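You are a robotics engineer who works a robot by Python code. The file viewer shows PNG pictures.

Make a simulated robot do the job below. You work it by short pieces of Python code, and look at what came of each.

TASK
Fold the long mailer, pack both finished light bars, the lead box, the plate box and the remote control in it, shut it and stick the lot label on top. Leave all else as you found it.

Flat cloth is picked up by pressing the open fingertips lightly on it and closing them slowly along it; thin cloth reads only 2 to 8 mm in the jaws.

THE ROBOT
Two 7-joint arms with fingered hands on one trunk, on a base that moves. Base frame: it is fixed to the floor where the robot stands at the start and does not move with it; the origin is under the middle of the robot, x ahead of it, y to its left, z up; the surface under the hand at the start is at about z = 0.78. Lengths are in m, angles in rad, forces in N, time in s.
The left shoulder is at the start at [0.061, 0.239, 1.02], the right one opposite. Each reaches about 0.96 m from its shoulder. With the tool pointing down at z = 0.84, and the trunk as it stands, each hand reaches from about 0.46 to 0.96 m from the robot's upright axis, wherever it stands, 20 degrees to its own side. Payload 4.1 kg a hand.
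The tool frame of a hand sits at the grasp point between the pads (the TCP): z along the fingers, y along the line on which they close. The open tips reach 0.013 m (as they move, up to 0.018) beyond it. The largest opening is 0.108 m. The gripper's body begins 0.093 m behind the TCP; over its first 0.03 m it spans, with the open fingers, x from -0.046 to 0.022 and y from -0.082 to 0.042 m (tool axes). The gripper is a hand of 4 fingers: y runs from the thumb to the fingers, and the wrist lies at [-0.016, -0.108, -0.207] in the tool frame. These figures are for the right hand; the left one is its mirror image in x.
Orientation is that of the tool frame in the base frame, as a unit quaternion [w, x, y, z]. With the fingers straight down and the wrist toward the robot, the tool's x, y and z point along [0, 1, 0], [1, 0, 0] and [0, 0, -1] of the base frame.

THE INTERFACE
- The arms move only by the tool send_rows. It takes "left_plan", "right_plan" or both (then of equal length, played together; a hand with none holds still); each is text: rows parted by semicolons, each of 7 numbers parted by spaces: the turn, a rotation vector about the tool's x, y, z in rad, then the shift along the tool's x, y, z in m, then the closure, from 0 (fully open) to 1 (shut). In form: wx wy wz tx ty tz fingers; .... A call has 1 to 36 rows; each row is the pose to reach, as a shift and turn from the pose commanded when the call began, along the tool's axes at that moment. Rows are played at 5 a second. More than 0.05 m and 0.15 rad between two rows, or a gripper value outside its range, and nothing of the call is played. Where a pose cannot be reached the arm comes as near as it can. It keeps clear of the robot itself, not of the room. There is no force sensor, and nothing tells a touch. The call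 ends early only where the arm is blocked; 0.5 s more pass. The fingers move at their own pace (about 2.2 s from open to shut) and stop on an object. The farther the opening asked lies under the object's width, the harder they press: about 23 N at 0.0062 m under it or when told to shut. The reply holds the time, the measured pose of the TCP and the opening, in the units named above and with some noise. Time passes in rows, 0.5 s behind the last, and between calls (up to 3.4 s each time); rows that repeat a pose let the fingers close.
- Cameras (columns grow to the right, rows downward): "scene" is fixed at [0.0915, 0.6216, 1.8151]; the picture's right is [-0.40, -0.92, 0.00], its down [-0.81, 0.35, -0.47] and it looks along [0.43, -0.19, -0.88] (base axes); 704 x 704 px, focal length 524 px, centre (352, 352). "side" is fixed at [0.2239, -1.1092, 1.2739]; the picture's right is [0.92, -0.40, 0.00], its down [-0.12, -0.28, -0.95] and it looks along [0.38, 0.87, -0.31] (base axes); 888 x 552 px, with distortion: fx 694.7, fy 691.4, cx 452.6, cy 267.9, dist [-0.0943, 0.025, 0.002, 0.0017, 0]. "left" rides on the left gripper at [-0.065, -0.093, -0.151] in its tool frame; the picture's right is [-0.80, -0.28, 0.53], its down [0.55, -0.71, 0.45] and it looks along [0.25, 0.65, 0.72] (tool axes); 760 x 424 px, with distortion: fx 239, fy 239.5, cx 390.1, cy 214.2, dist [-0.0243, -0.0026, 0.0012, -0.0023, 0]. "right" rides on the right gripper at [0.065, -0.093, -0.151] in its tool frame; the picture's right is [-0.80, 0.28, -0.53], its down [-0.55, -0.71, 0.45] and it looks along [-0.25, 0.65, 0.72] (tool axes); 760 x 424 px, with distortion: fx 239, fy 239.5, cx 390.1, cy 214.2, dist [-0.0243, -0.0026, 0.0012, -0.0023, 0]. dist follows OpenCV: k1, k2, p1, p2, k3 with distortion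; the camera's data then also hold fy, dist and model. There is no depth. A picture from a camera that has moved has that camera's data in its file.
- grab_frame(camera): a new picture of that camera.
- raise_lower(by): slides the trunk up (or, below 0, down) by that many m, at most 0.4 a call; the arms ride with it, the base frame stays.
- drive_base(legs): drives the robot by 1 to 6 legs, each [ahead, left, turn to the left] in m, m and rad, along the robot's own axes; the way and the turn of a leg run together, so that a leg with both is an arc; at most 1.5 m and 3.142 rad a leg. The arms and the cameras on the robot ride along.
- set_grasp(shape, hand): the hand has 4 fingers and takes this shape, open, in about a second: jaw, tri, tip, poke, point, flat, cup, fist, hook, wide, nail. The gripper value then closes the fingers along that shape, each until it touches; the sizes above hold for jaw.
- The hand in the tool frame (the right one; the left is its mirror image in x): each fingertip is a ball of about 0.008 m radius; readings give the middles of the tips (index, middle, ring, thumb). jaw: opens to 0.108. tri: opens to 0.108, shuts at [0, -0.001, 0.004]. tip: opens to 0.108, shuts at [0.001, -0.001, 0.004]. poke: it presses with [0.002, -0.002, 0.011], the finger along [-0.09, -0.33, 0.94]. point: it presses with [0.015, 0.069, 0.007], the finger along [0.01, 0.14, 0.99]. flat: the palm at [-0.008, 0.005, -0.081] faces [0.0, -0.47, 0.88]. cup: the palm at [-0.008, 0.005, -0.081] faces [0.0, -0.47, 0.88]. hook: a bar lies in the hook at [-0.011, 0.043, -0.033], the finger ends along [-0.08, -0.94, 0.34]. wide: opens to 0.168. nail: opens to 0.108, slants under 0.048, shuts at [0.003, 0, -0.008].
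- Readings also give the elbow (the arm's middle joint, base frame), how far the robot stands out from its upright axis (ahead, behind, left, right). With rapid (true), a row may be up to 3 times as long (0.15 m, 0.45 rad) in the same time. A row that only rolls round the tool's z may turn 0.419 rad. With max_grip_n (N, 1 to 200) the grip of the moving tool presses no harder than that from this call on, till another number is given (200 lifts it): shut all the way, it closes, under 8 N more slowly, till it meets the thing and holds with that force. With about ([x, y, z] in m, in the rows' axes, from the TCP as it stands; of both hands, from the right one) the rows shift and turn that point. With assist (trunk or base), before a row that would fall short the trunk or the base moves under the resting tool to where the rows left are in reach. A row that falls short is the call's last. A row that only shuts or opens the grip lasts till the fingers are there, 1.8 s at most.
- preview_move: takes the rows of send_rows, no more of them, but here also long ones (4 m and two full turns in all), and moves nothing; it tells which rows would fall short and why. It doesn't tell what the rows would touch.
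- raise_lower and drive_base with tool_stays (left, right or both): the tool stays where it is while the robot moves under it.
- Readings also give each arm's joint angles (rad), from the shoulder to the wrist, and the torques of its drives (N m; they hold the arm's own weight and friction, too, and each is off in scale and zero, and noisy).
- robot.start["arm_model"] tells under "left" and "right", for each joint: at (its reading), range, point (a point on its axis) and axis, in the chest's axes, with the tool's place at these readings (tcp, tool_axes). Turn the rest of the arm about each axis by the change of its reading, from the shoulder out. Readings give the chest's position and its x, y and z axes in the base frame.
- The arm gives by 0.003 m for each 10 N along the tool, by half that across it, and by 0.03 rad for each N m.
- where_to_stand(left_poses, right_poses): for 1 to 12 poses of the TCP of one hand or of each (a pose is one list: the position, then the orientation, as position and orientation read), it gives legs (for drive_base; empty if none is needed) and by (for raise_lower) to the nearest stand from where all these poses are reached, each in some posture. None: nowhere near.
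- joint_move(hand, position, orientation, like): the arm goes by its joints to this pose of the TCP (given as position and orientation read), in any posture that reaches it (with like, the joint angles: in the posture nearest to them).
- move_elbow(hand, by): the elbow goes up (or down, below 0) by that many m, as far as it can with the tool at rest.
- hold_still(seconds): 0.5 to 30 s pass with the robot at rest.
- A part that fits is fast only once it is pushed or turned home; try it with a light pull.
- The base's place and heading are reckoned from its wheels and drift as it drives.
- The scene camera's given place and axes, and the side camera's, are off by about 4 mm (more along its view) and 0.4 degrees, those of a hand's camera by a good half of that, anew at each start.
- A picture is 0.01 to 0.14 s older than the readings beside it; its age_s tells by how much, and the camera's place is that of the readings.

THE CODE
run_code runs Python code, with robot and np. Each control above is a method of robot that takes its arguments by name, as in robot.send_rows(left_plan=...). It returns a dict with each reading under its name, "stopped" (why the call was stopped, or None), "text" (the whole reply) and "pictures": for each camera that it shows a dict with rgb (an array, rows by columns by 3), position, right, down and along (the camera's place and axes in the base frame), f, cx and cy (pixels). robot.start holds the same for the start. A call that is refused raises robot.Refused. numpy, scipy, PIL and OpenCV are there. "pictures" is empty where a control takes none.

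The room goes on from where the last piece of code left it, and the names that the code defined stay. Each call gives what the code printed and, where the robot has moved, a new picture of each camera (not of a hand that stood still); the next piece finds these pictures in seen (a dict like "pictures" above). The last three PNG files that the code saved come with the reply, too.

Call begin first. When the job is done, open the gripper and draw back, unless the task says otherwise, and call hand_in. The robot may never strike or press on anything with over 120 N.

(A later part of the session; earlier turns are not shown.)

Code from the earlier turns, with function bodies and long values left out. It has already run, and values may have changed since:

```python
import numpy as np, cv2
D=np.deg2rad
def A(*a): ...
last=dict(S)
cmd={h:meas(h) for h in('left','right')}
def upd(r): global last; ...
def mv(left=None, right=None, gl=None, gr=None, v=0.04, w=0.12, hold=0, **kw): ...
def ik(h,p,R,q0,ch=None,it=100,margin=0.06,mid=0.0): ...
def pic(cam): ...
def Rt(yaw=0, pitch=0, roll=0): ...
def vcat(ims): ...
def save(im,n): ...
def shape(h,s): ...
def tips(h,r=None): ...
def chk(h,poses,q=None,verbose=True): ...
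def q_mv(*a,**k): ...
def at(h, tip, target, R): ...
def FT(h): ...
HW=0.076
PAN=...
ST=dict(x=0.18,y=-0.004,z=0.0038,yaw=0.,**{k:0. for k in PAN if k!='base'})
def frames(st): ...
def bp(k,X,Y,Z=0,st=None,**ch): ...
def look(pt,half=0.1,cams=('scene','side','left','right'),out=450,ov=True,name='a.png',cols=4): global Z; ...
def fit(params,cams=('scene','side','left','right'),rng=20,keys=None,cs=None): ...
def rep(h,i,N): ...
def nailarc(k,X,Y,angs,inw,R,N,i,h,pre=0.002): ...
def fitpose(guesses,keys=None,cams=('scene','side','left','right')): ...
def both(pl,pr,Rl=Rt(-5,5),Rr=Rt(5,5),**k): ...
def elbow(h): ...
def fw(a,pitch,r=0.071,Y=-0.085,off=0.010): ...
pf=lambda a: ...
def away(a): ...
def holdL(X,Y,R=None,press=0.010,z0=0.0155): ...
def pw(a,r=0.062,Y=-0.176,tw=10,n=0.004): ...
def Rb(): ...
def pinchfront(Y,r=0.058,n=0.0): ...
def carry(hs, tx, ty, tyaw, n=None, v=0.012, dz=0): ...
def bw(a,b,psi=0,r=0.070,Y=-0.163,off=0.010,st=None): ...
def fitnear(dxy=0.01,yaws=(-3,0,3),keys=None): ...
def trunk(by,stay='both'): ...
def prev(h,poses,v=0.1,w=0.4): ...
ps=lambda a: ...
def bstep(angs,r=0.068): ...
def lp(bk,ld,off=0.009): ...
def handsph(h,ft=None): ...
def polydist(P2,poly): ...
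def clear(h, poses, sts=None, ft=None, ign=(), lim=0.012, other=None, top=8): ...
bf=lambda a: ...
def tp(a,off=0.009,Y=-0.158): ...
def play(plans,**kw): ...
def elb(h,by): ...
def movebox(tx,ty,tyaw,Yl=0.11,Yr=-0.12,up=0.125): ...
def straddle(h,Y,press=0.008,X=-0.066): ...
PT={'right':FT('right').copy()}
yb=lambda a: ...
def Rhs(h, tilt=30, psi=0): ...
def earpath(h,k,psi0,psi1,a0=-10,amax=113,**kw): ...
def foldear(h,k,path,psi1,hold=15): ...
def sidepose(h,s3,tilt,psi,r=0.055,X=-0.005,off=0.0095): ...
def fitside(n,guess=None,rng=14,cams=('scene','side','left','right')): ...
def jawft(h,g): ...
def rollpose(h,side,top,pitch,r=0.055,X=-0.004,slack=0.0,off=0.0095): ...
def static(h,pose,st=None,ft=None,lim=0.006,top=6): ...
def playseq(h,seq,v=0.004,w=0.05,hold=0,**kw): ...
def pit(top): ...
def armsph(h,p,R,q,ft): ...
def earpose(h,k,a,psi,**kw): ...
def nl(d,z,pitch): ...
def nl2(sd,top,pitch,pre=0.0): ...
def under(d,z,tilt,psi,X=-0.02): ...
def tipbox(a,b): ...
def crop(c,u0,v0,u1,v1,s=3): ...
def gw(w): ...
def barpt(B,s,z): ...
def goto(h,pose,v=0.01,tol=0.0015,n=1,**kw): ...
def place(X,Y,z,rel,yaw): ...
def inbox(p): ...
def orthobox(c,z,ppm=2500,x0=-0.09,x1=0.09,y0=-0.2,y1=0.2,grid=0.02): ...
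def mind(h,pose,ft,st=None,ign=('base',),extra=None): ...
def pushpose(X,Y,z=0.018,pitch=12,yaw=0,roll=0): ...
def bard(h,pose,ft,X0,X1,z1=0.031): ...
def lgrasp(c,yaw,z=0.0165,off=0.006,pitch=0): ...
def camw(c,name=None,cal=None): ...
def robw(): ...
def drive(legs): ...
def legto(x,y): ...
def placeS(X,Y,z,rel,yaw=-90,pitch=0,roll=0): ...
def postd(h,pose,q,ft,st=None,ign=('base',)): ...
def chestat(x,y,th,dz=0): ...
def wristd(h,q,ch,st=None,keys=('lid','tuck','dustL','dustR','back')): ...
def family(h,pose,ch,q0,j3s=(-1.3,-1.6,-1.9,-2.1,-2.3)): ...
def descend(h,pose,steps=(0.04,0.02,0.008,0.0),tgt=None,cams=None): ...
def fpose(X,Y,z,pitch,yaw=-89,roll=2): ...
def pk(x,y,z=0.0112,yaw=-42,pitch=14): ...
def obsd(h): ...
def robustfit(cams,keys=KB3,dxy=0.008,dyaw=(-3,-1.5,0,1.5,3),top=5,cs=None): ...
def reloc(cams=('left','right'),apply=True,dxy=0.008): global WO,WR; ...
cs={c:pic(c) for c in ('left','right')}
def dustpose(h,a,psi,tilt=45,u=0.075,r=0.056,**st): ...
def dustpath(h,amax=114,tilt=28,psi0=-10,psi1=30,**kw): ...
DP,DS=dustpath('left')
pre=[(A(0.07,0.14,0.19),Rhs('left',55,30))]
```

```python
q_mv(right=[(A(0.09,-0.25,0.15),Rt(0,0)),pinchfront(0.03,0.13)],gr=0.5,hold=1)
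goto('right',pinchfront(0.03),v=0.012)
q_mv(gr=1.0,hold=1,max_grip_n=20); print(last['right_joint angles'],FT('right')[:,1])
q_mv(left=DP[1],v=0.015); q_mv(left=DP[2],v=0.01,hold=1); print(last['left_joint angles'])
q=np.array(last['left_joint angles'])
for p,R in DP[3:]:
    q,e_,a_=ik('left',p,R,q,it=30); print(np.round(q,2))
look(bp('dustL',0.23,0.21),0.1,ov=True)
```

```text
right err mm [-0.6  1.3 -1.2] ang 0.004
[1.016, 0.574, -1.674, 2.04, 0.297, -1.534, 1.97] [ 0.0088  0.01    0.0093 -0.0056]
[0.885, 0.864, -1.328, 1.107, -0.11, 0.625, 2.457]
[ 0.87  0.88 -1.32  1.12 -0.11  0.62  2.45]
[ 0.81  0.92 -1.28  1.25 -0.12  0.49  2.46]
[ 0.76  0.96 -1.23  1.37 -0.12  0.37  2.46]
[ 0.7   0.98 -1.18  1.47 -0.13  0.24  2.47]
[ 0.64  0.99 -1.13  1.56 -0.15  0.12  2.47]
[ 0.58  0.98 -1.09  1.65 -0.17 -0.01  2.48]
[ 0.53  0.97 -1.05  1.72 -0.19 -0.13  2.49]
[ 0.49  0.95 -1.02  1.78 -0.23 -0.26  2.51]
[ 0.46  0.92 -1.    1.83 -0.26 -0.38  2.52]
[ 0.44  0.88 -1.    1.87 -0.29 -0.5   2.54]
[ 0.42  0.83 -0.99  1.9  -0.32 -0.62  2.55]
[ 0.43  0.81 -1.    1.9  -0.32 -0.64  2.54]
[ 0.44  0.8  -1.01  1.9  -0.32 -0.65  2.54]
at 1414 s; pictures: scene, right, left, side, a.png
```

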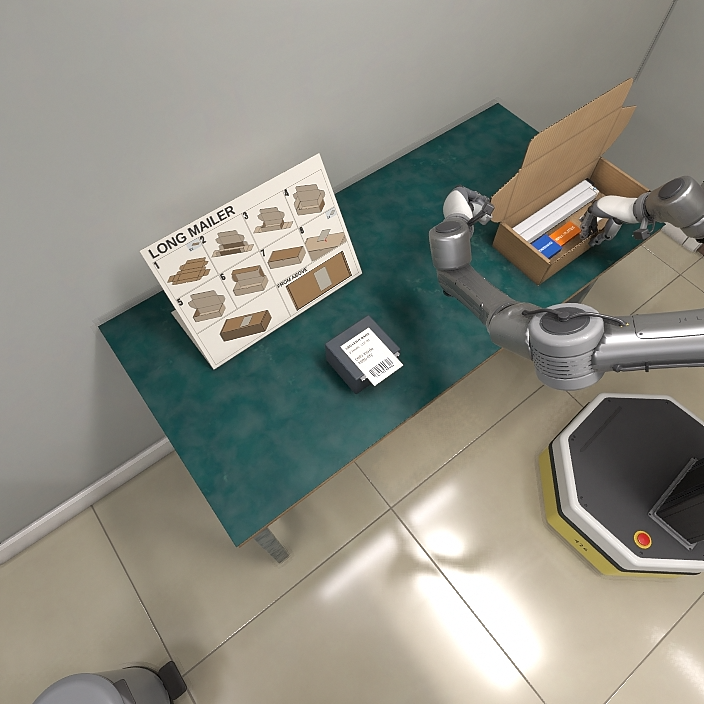

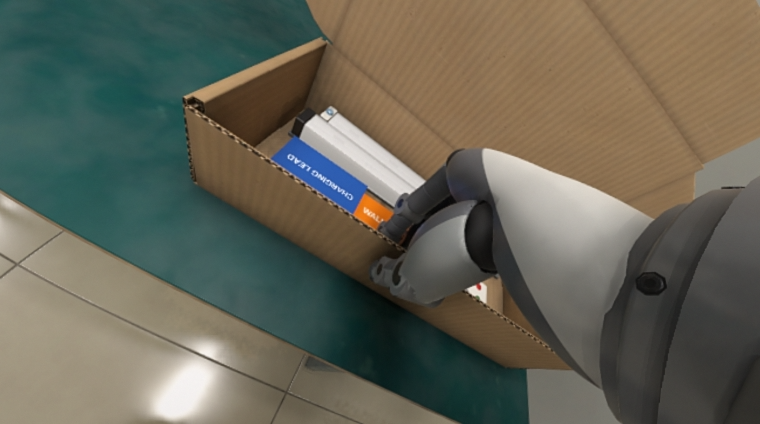

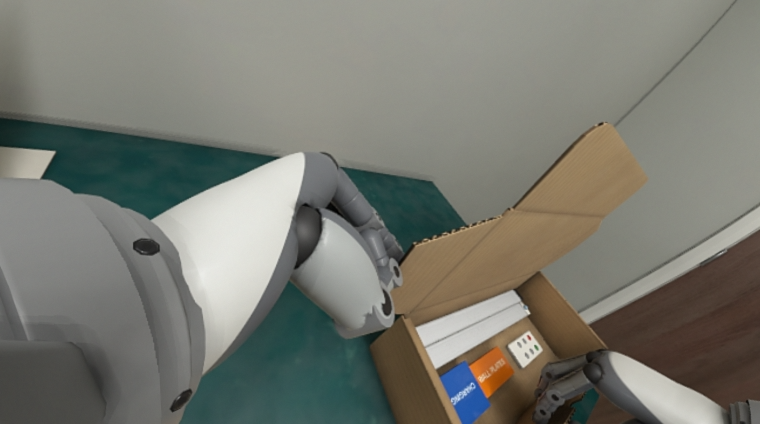

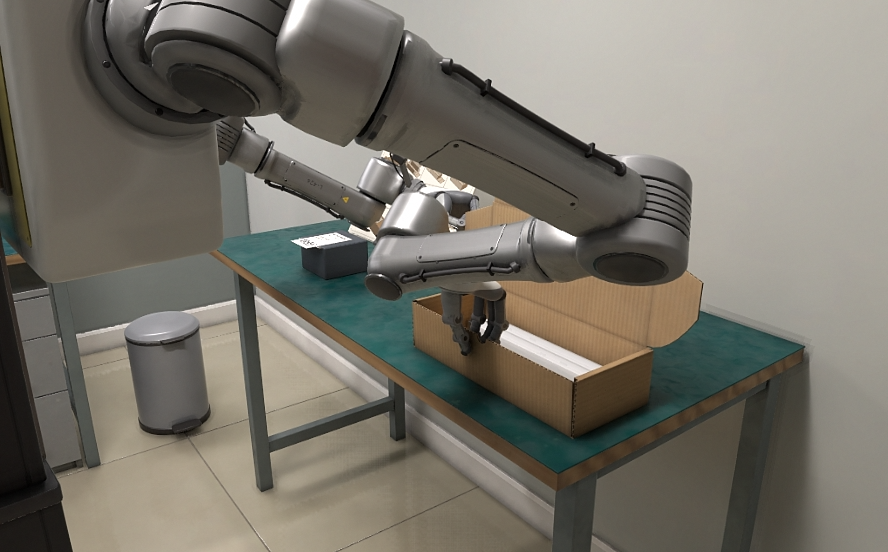

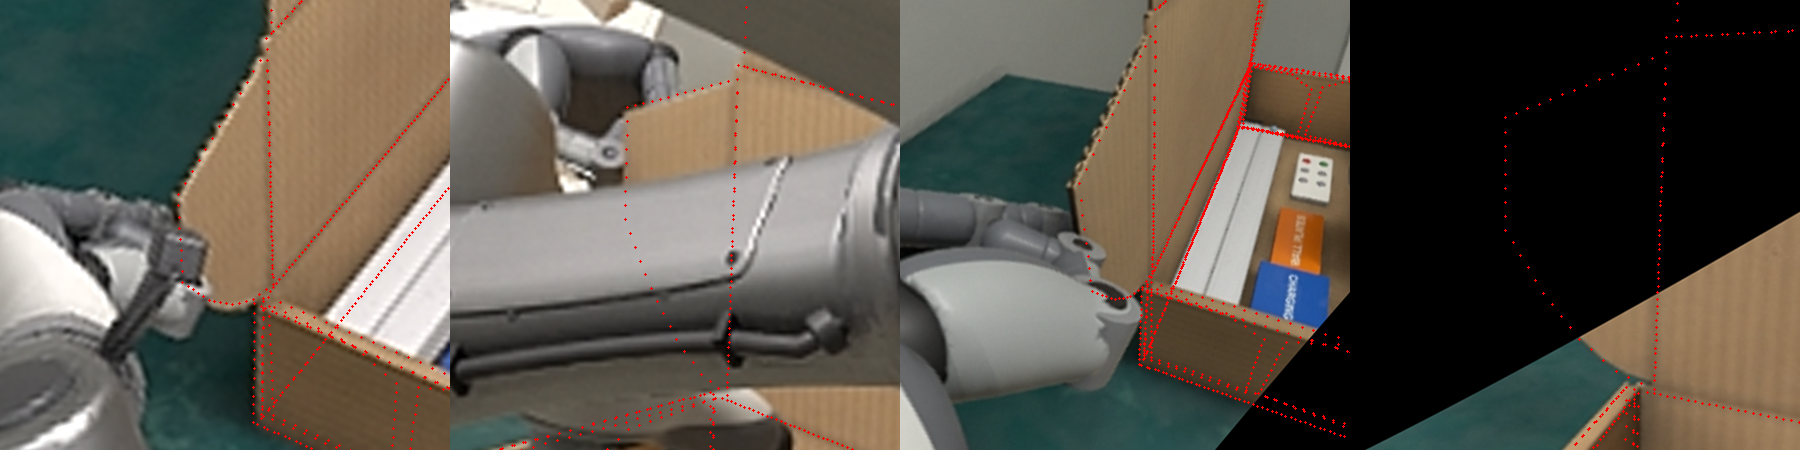

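```python
q_mv(left=DP[3:8],v=0.006,w=0.05,hold=1); ST['dustL']=35
fit(['lid'],rng=15,keys=['lid','tuck','dustR']); fit(['dustL'],rng=25); print(FT('left')[0])
q_mv(left=DP[8:11],v=0.006,w=0.05,hold=1); ST['dustL']=65
fit(['lid'],rng=15,keys=['lid','tuck','dustR']); fit(['dustL'],rng=25); print(FT('left')[0],last['left_joint angles'])
look(bp('dustL',0.23,0.19),0.12,ov=True)
```

```text
{'lid': 6.0}
{'dustL': 29.0}
[-0.0028 -0.0003  0.0035]
{'lid': 5.0}
{'dustL': 65.0}
[-0.0023 -0.0004  0.0031] [0.501, 0.958, -1.03, 1.798, -0.218, -0.267, 2.512]
at 1418 s; pictures: scene, left, side, a.png
```

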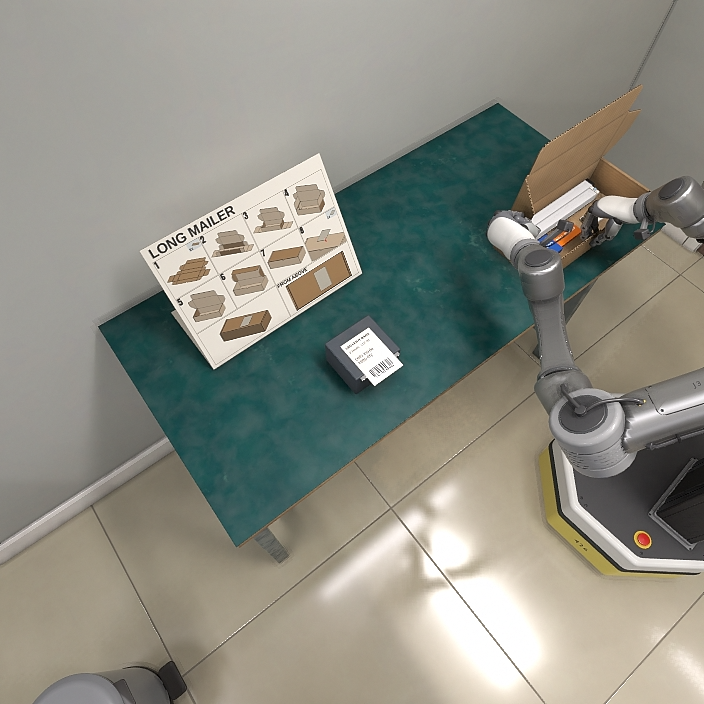

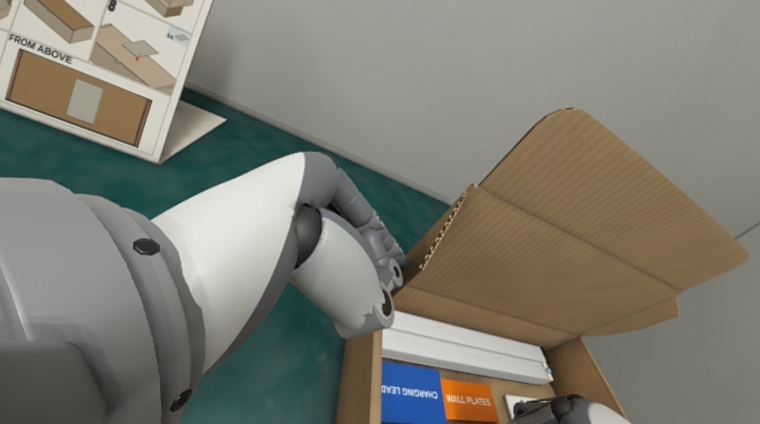

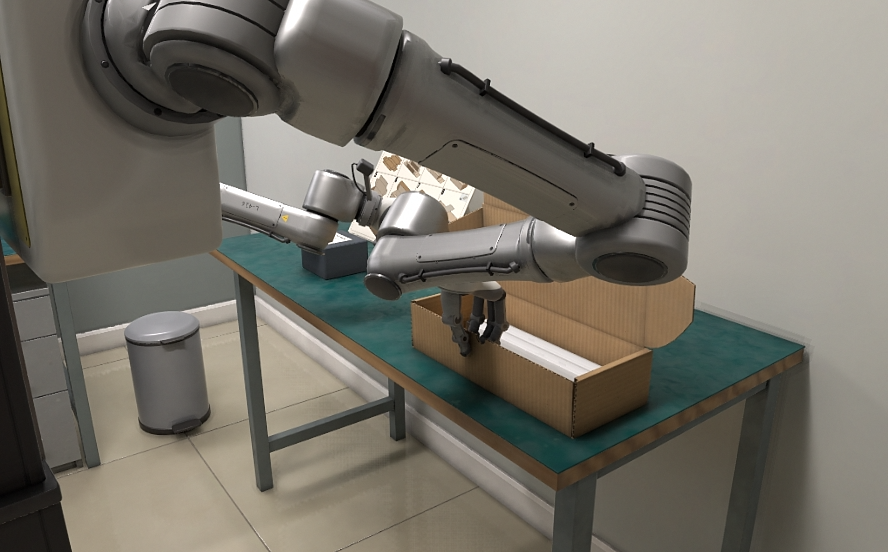

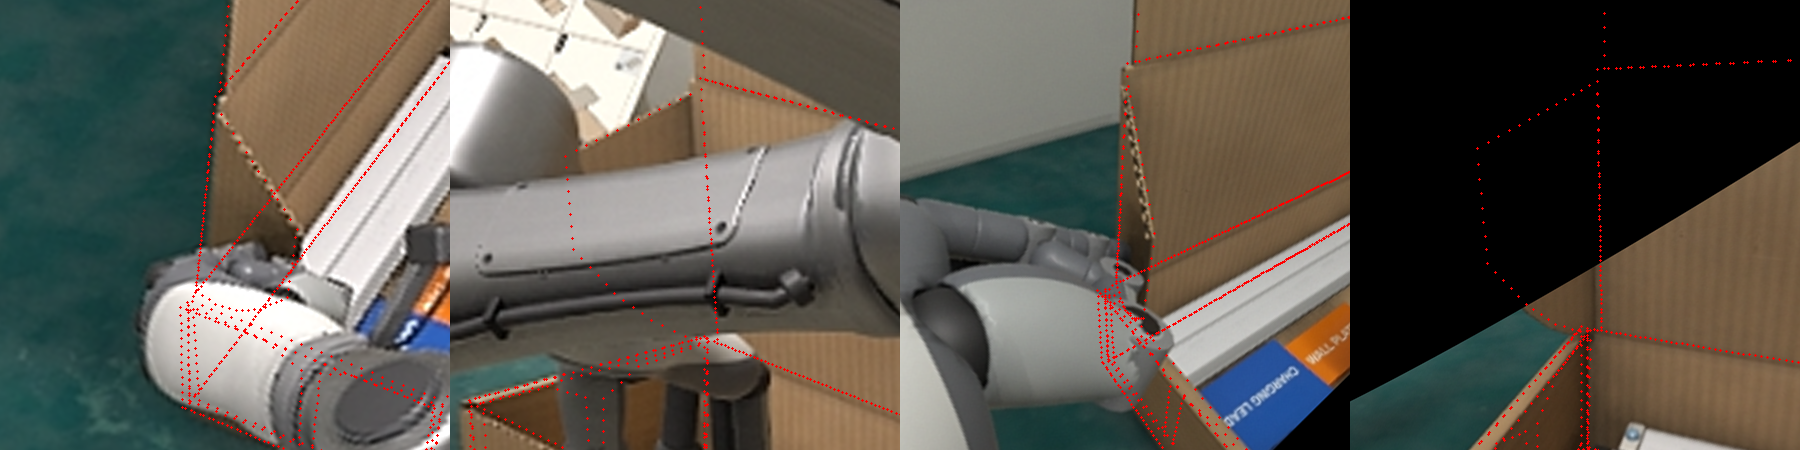

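```python
KB4=['base','front','back','sideR','sideL']
robustfit(('scene','side','left','right'),KB4,dxy=0.002,dyaw=(-0.7,0,0.7),top=2)
w=[dustpose('left',a,np.interp(a,[0,100],[-10,30]),28,lid=l)[0] for a,l in ((80,3),(90,2),(100,0),(108,-1),(115,-2))]
q_mv(left=w,v=0.005,w=0.05,hold=1); ST['dustL']=112
fit(['lid'],rng=12,keys=['lid','tuck','dustR']); fit(['dustL'],rng=15); print(FT('left')[0],last['left_joint angles'])
look(bp('dustL',0.23,0.19),0.12,ov=True)
```

```text
[(np.float64(183.4), [0.1433, -0.1516, 0.0698]), (np.float64(183.4), [0.1433, -0.1516, 0.0689])]
{'lid': 1.0}
{'dustL': 116.0}
[-0.003  -0.0032  0.0022] [0.443, 0.815, -1.023, 1.92, -0.34, -0.667, 2.566]
at 1422 s; pictures: scene, left, side, a.png
```

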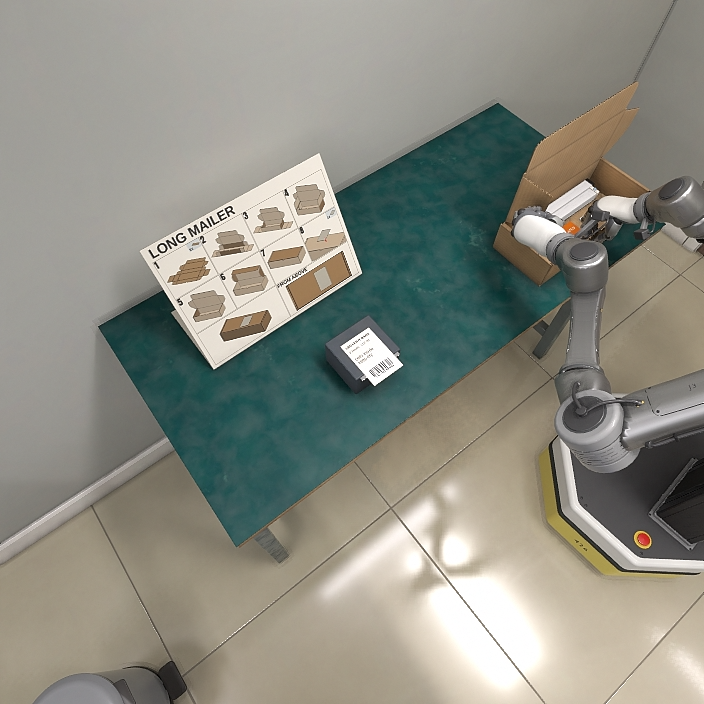

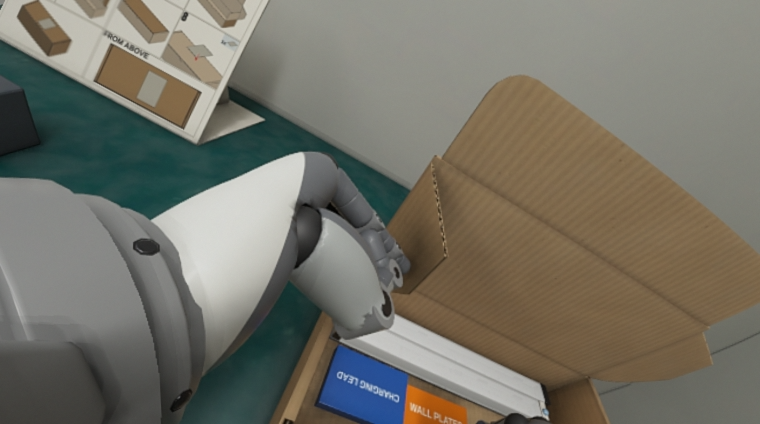

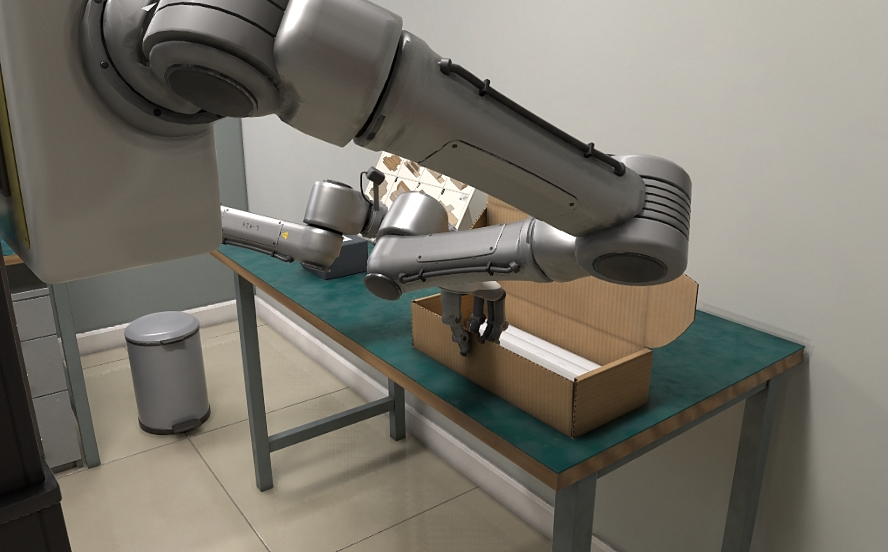

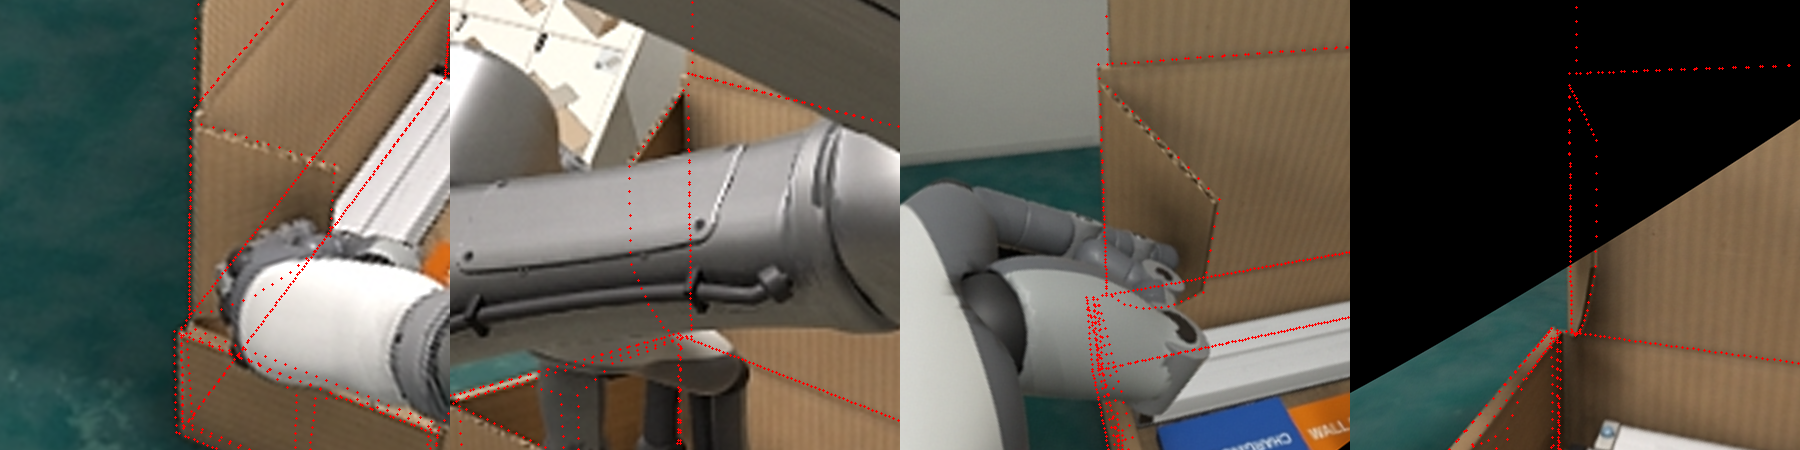

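```python
upd(robot.hold_still(seconds=18)); fit(['dustL'],rng=6)
p,R=dustpose('left',80,25,28)[0]
q_mv(left=[(p,R),(p+[-0.03,0.07,0.03],R)],v=0.01)
ST['dustL']=88; fit(['lid'],rng=8,keys=['lid','tuck','dustR']); fit(['dustL'],rng=15)
upd(robot.hold_still(seconds=5)); fit(['dustL'],rng=8)
look(bp('dustL',0.23,0.19),0.12,ov=True)
```

```text
{'dustL': 114.0}
{'lid': 0.0}
{'dustL': 90.0}
{'dustL': 90.0}
at 1448 s; pictures: scene, left, side, a.png
```

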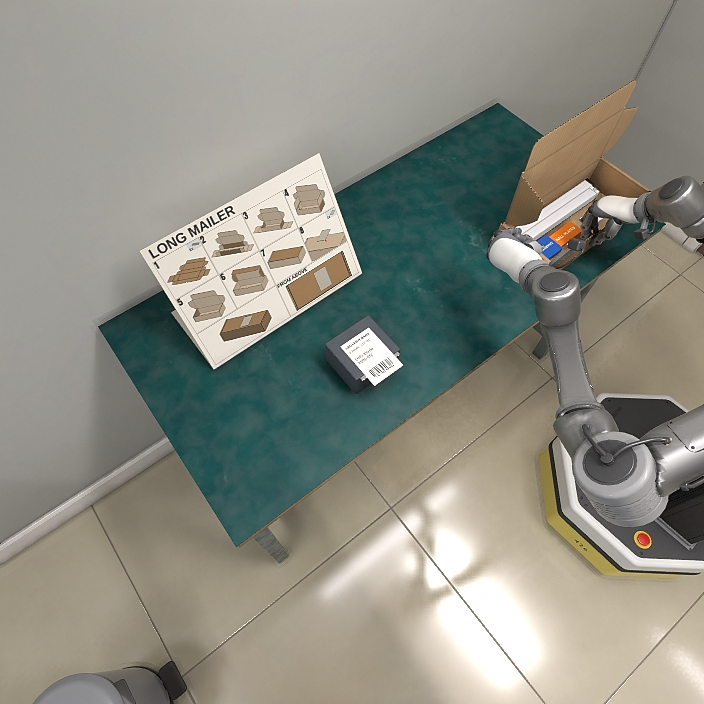

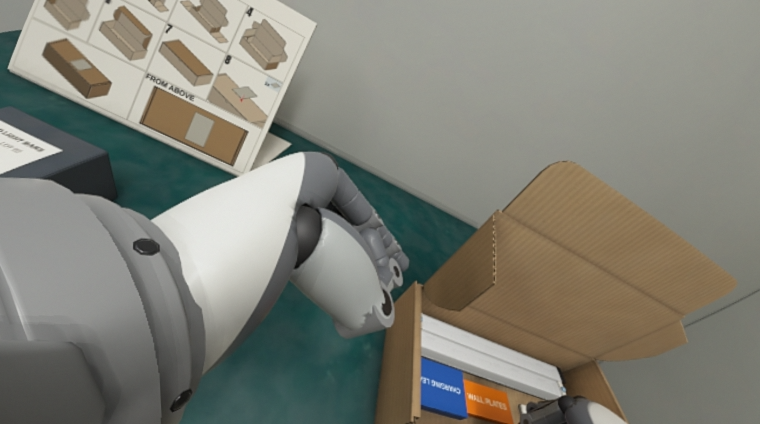

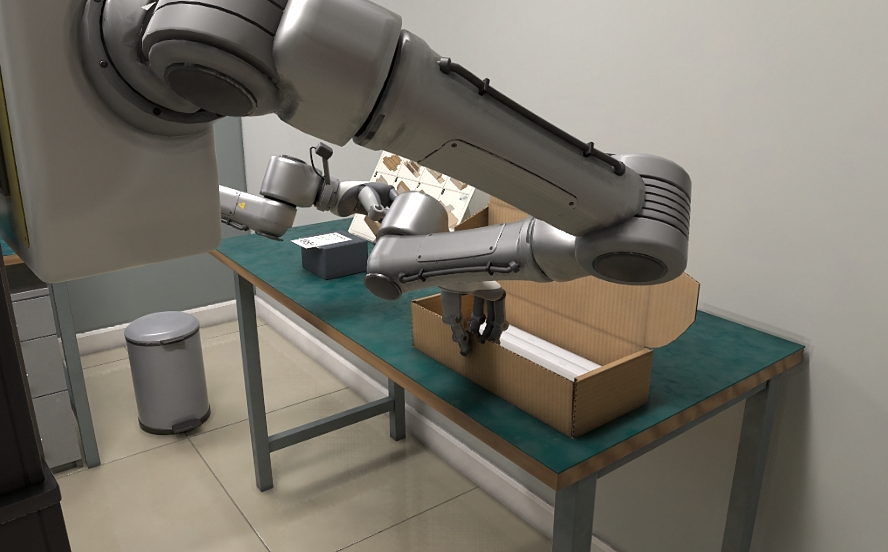

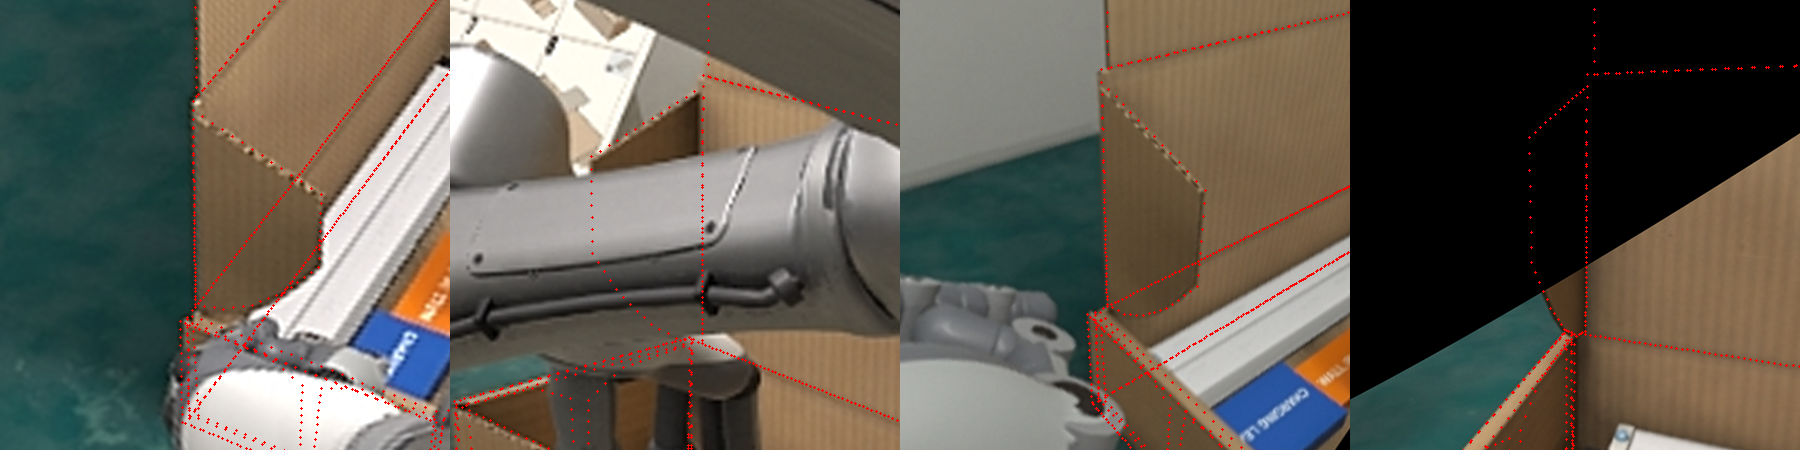

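```python
import inspect
for c in ('scene','side','left','right'):
    pass
P={c:pic(c) for c in ('scene','side','left','right')}
save(P['scene']['rgb'],'a.png'); save(P['side']['rgb'],'b.png'); save(vcat([P['left']['rgb'],P['right']['rgb']]),'c.png')
print(PAN.keys()); print({k:PAN[k] for k in ('base','front','back','lid','tuck','dustL','dustR')}); print(HW,PT,FT)
```

```text
dict_keys(['base', 'front', 'back', 'lid', 'tuck', 'feL', 'beL', 'sideL', 'rimL', 'inL', 'dustL', 'feR', 'beR', 'sideR', 'rimR', 'inR', 'dustR'])
{'base': (None, None, None, [(-0.076, -0.1845), (0.076, -0.1845), (0.076, 0.1845), (-0.076, 0.1845)]), 'front': ('base', (-0.076, 0), (0, 1, 0), [(-0.076, -0.18), (-0.076, 0.18), (-0.159, 0.18), (-0.159, 0.011), (-0.149, 0), (-0.159, -0.011), (-0.159, -0.18)]), 'back': ('base', (0.076, 0), (0, -1, 0), [(0.076, -0.18), (0.076, 0.18), (0.159, 0.18), (0.159, -0.18)]), 'lid': ('back', (0.159, 0), (0, -1, 0), [(0.159, -0.171), (0.159, 0.171), (0.309, 0.171), (0.309, -0.171)]), 'tuck': ('lid', (0.309, 0), (0, -1, 0), [(0.309, -0.167), (0.309, 0.167), (0.367, 0.167), (0.381, 0.161), (0.387, 0.147), (0.387, -0.147), (0.381, -0.161), (0.367, -0.167)]), 'dustL': ('lid', (0, 0.171), (1, 0, 0), [(0.161, 0.171), (0.166, 0.189), (0.178, 0.207), (0.197, 0.226), (0.225, 0.246), (0.277, 0.246), (0.303, 0.171)]), 'dustR': ('lid', (0, -0.171), (-1, 0, 0), [(0.161, -0.171), (0.166, -0.189), (0.178, -0.207), (0.197, -0.226), (0.225, -0.246), (0.277, -0.246), (0.303, -0.171)])}
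0.076 {'right': array([[ 0.0035, -0.001 ,  0.0035],
       [-0.0103, -0.0037, -0.0515],
       [-0.0272, -0.0067, -0.0596],
       [ 0.0059, -0.0036, -0.0439]]), 'left': array([[-0.0027,  0.0004,  0.0025],
       [ 0.0098, -0.0043, -0.049 ],
       [ 0.0272, -0.0079, -0.0597],
       [-0.0063, -0.0029, -0.0433]])} <function FT at 0x7fc06bd37d80>
at 1448 s; pictures: a.png, b.png, c.png
```

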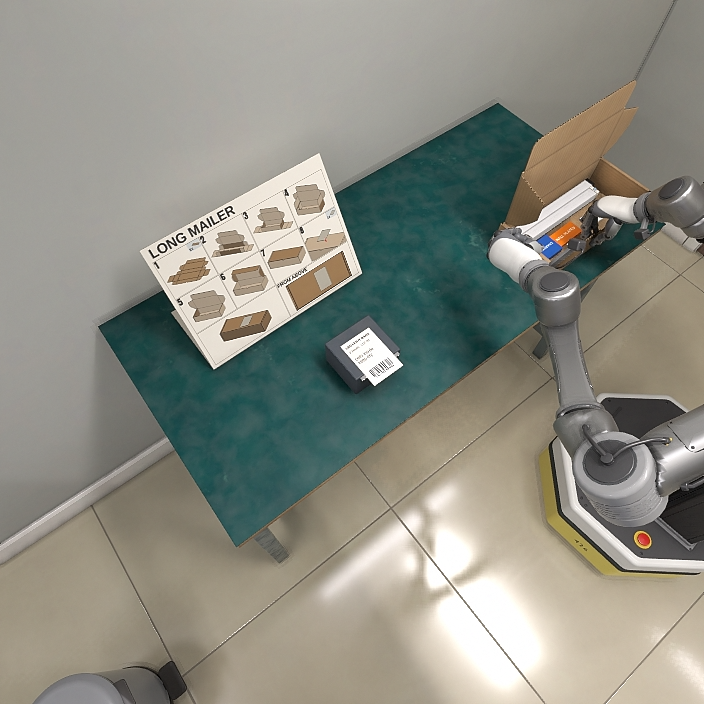

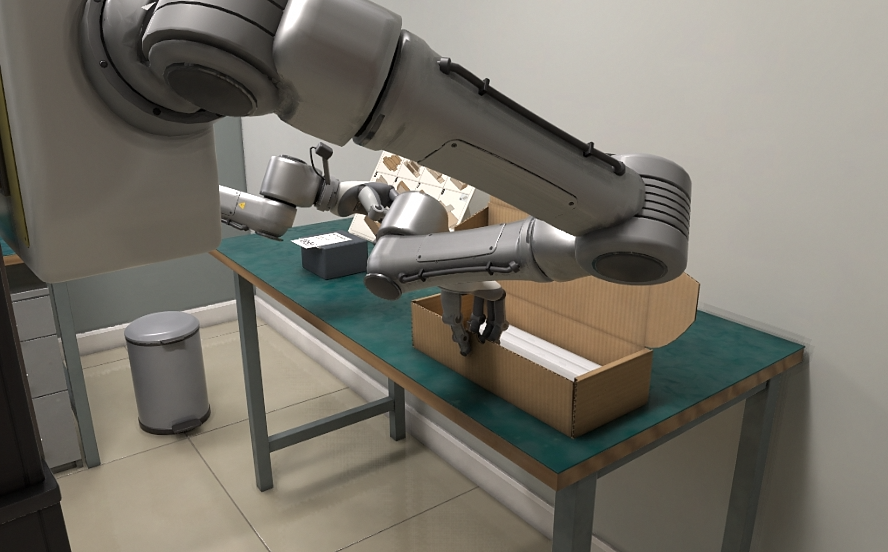

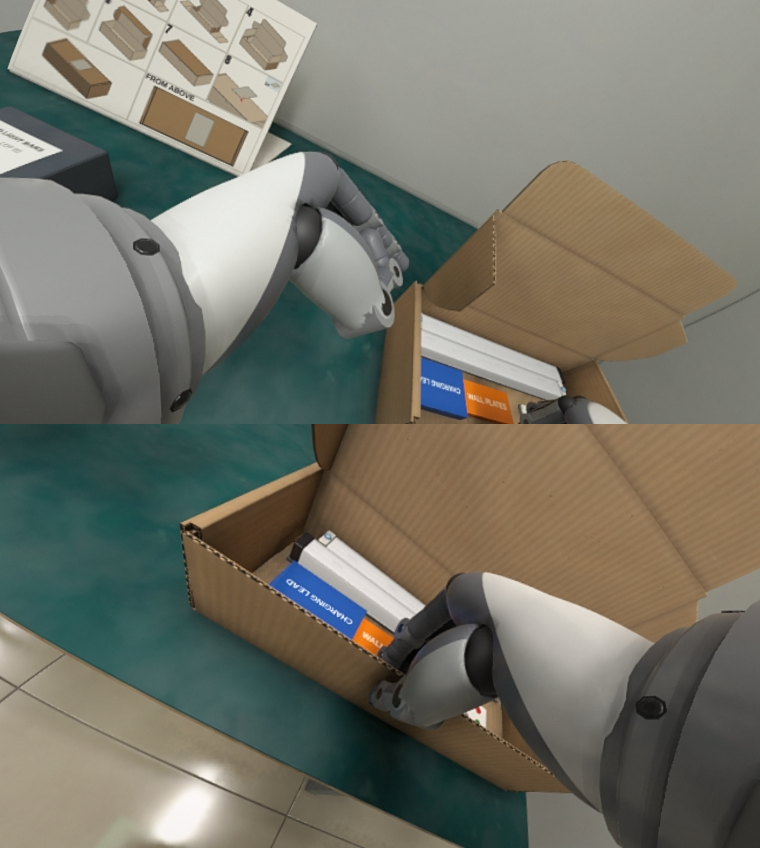

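```python
q_mv(gr=0.45,hold=5)
p,R=cmd['right']
mv(right=(p+[0,0,0.07],R),v=0.015)
DP,DS=dustpath('right')
for p_,R_ in DP[:3]: print(np.round(p_,3))
print(last['right_joint angles'], last['left_joint angles'])
w1=(A(0.085,-0.30,0.16),Rt(D(0),0))
w2=(A(0.10,-0.42,0.19),Rhs('right',55,30))
clear('right',[w1,w2]+DP,[None,None]+DS,ft=PT['right'],ign=())
```

```text
right at [ 0.0638 -0.1252  0.1309] err mm [-0.4  0.7  2.8] ang 0.004 gap 0.0586
[ 0.191 -0.44   0.18 ]
[ 0.241 -0.43   0.16 ]
[ 0.241 -0.38   0.16 ]
[1.1, 0.625, -1.595, 2.189, 0.417, -1.639, 1.957] [0.318, 1.091, -0.88, 1.977, -0.265, -0.367, 2.571]
right margin 0.14 | index_tip-dustR 0@17; index-dustR 6@5
at 1452 s; pictures: scene, right, side
```

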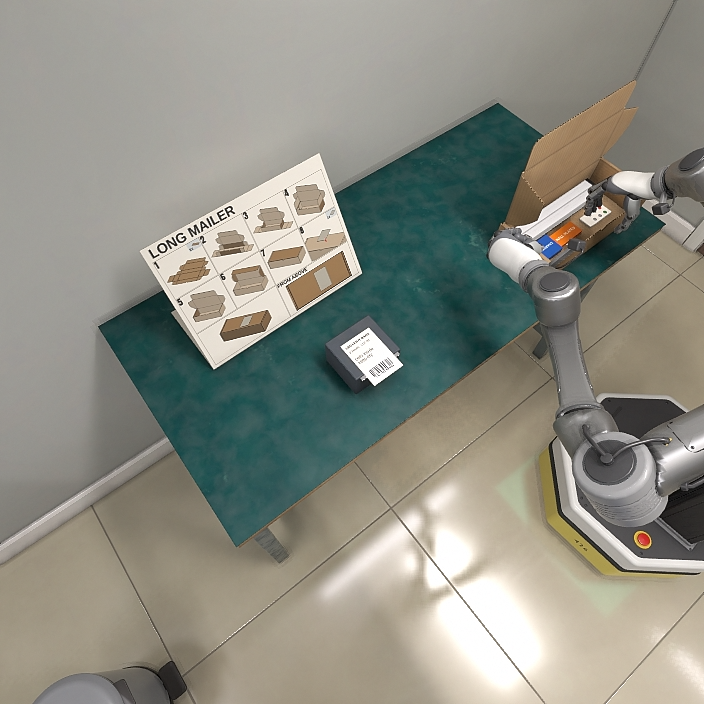

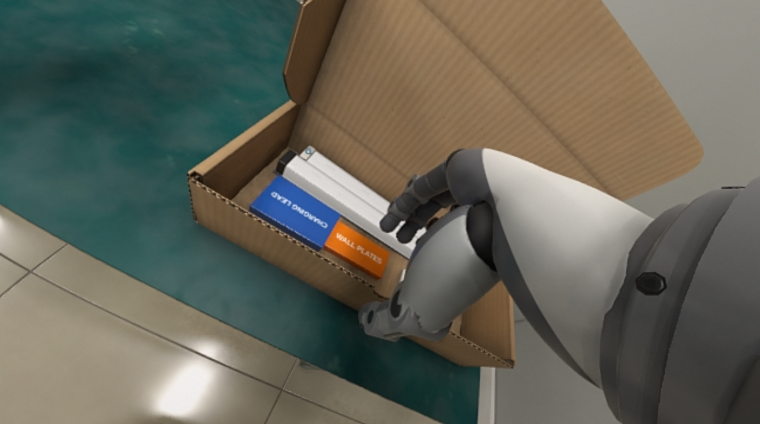

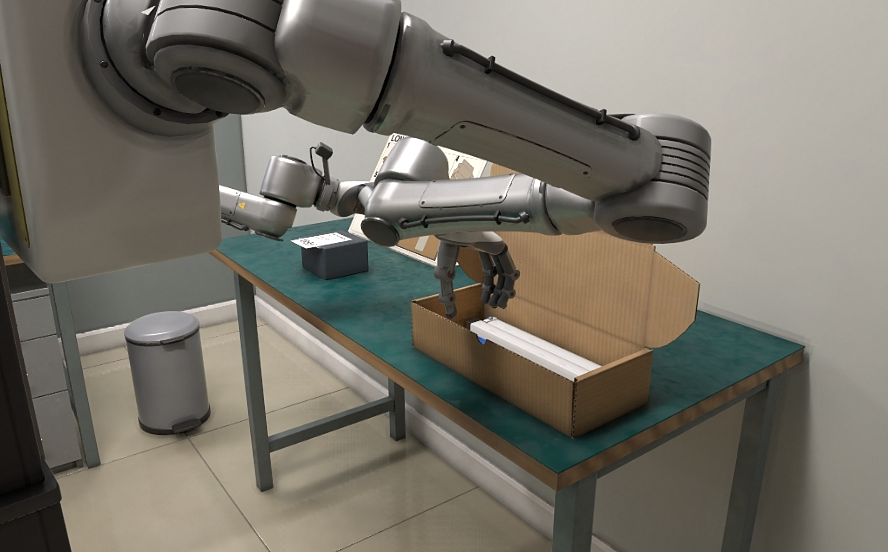

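```python
mv(right=[w1,w2],v=0.025,w=0.1)
shape('right','poke')
pf=pinchfront(-0.03)
l1=(A(0.075,0.10,0.17),Rhs('left',55,30))
l2=(A(0.07,-0.02,0.14),Rt(0,0))
l3=(pf[0]+[0,0,0.07],pf[1])
print(pf)
clear('left',[l1,l2,l3,pf],ft=jawft('left',0.45))
```

```text
right at [ 0.1012 -0.417   0.1923] err mm [1.2 3.  2.3] ang 0.005 gap 0.0586
right poke None [[0.003, 0.002, 0.0043], [-0.0088, -0.0043, -0.0491], [-0.0276, -0.0053, -0.0573], [0.007, -0.0013, -0.0437]] 0.0
(array([ 0.0633, -0.1817,  0.0617]), array([[-0.0012,  1.    ,  0.    ],
       [ 1.    ,  0.0012,  0.    ],
       [ 0.    ,  0.    , -1.    ]]))
left margin 0.20 | index-dustL 11@1
at 1458 s; pictures: scene, right, side
```

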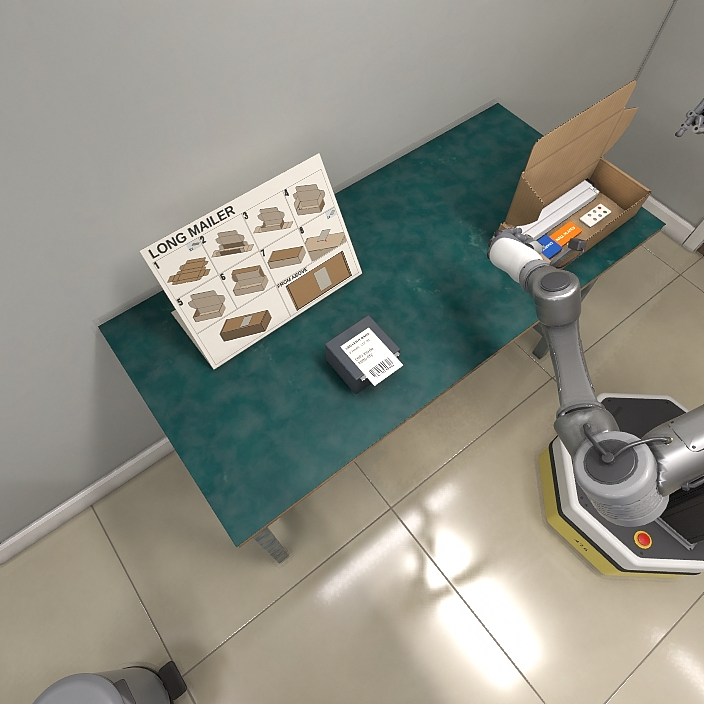

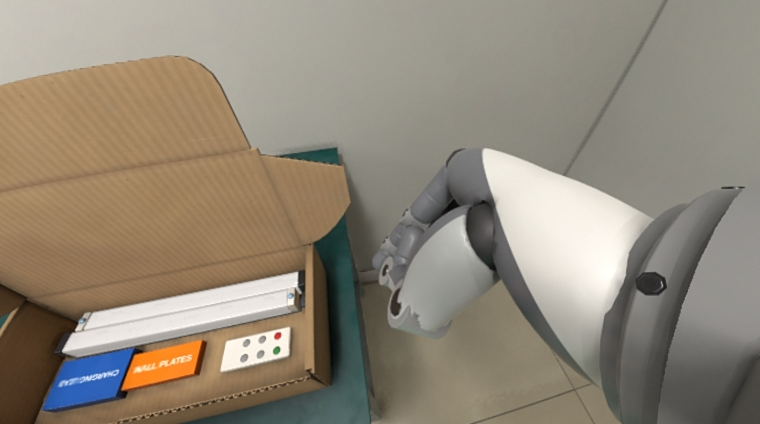

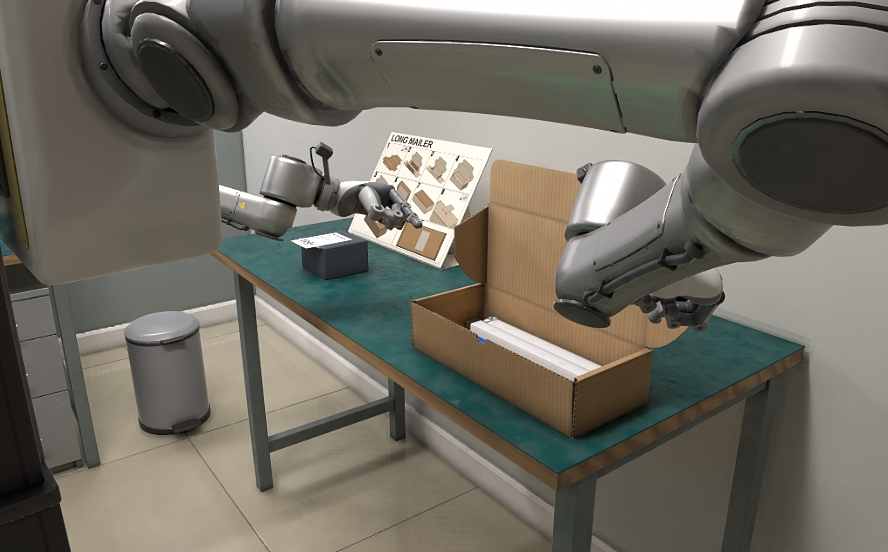

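```python
l1=(A(0.07,0.12,0.17),Rhs('left',55,30))
mv(left=l1,v=0.02,w=0.1)
shape('left','jaw')
q_mv(gl=0.45,hold=5)
l2=(A(0.062,-0.03,0.14),Rt(0,0))
clear('left',[l2,l3,pf],ft=jawft('left',0.45))
mv(left=[l2,l3],v=0.02,w=0.1)
goto('left',pf,v=0.008)
look(pf[0],0.08,cams=('side','left','right'))
```

```text
left at [0.0699 0.1193 0.1722] err mm [-0.1 -0.7  2.2] ang 0.005 gap 0.0
left jaw None [[-0.0066, 0.0559, 0.0048], [0.0103, 0.0528, 0.0036], [0.0271, 0.0531, 0.0002], [0.0072, -0.0573, 0.0028]] 0.1007
left margin 0.19 | clear
left at [ 0.0625 -0.1836  0.1316] err mm [-0.7 -1.9 -0.1] ang 0.005 gap 0.0601
left err mm [ 0.1 -0.8 -1.5] ang 0.005
at 1471 s; pictures: scene, left, side, a.png
```

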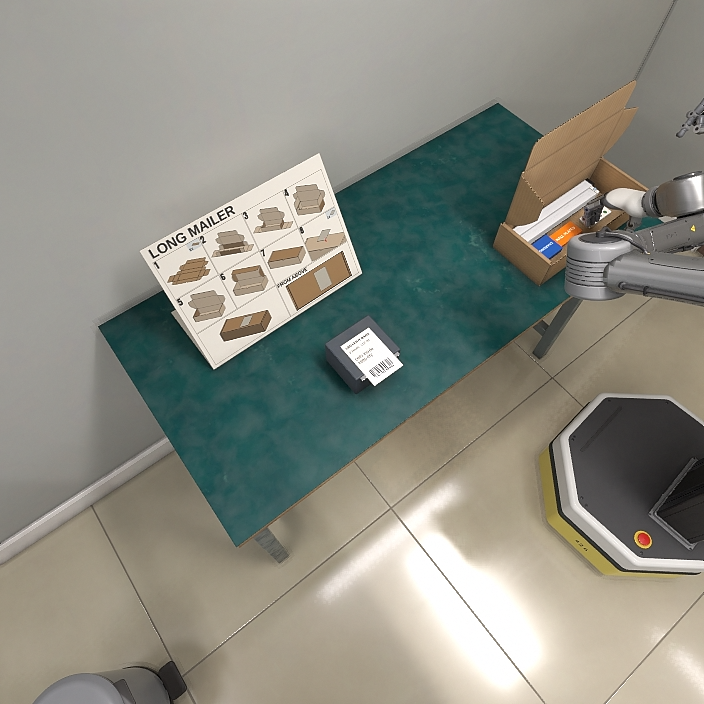

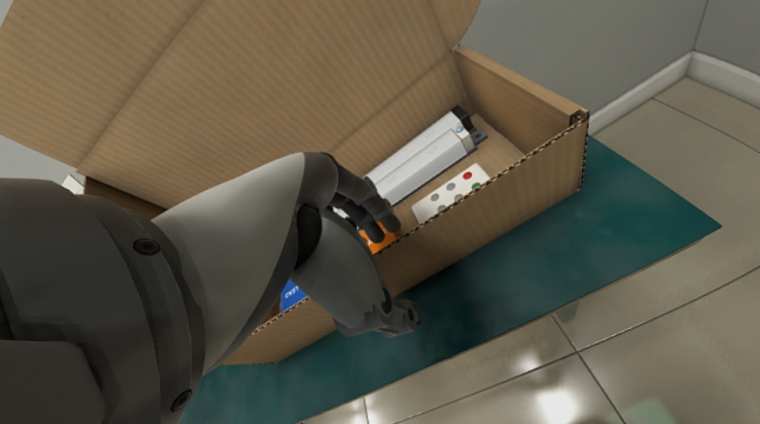

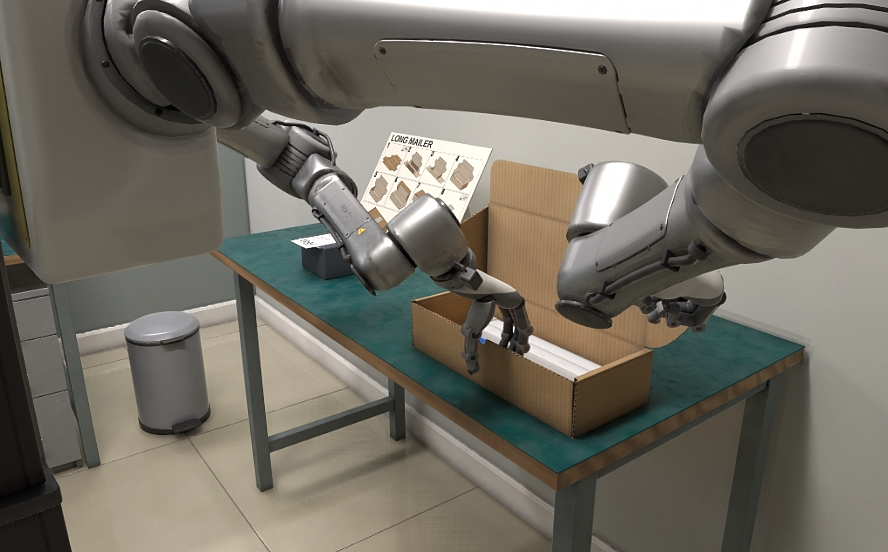

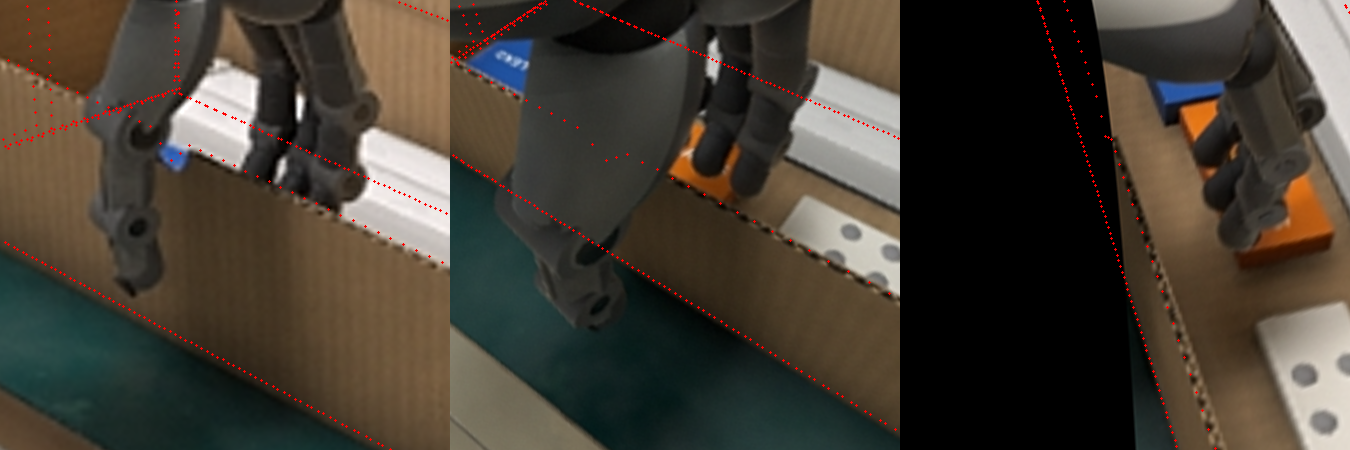

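```python
q_mv(gl=1,hold=8,max_grip_n=20)
print(last['left_finger_gap'], np.round(tips('left'),4))
PT['right']=np.array(last['right_fingertips']) if 'right_fingertips' in last else PT['right']
print(PT['right'])
DP,DS=dustpath('right')
clear('right',DP,DS,ft=PT['right'])
mv(right=DP[:2],v=0.02,w=0.1)
goto('right',DP[2],v=0.008)
look(bp('dustR',0.234,-0.227),0.12,cams=('scene','side','left','right'))
```

```text
0.0 [[ 0.071  -0.1892  0.056 ]
 [ 0.071  -0.1725  0.0559]
 [ 0.0715 -0.1553  0.0603]
 [ 0.0565 -0.1835  0.0574]]
[[ 0.0037 -0.0006  0.0028]
 [-0.0096 -0.0034 -0.0503]
 [-0.0256 -0.0083 -0.0608]
 [ 0.006  -0.003  -0.0454]]
right margin 0.28 | index_tip-dustR 0@15; index-dustR 6@15
right at [ 0.2412 -0.4292  0.1607] err mm [0.2 0.6 0.9] ang 0.006 gap 0.0
right err mm [-0.8  2.  -0.2] ang 0.006
at 1482 s; pictures: scene, right, left, side, a.png
```

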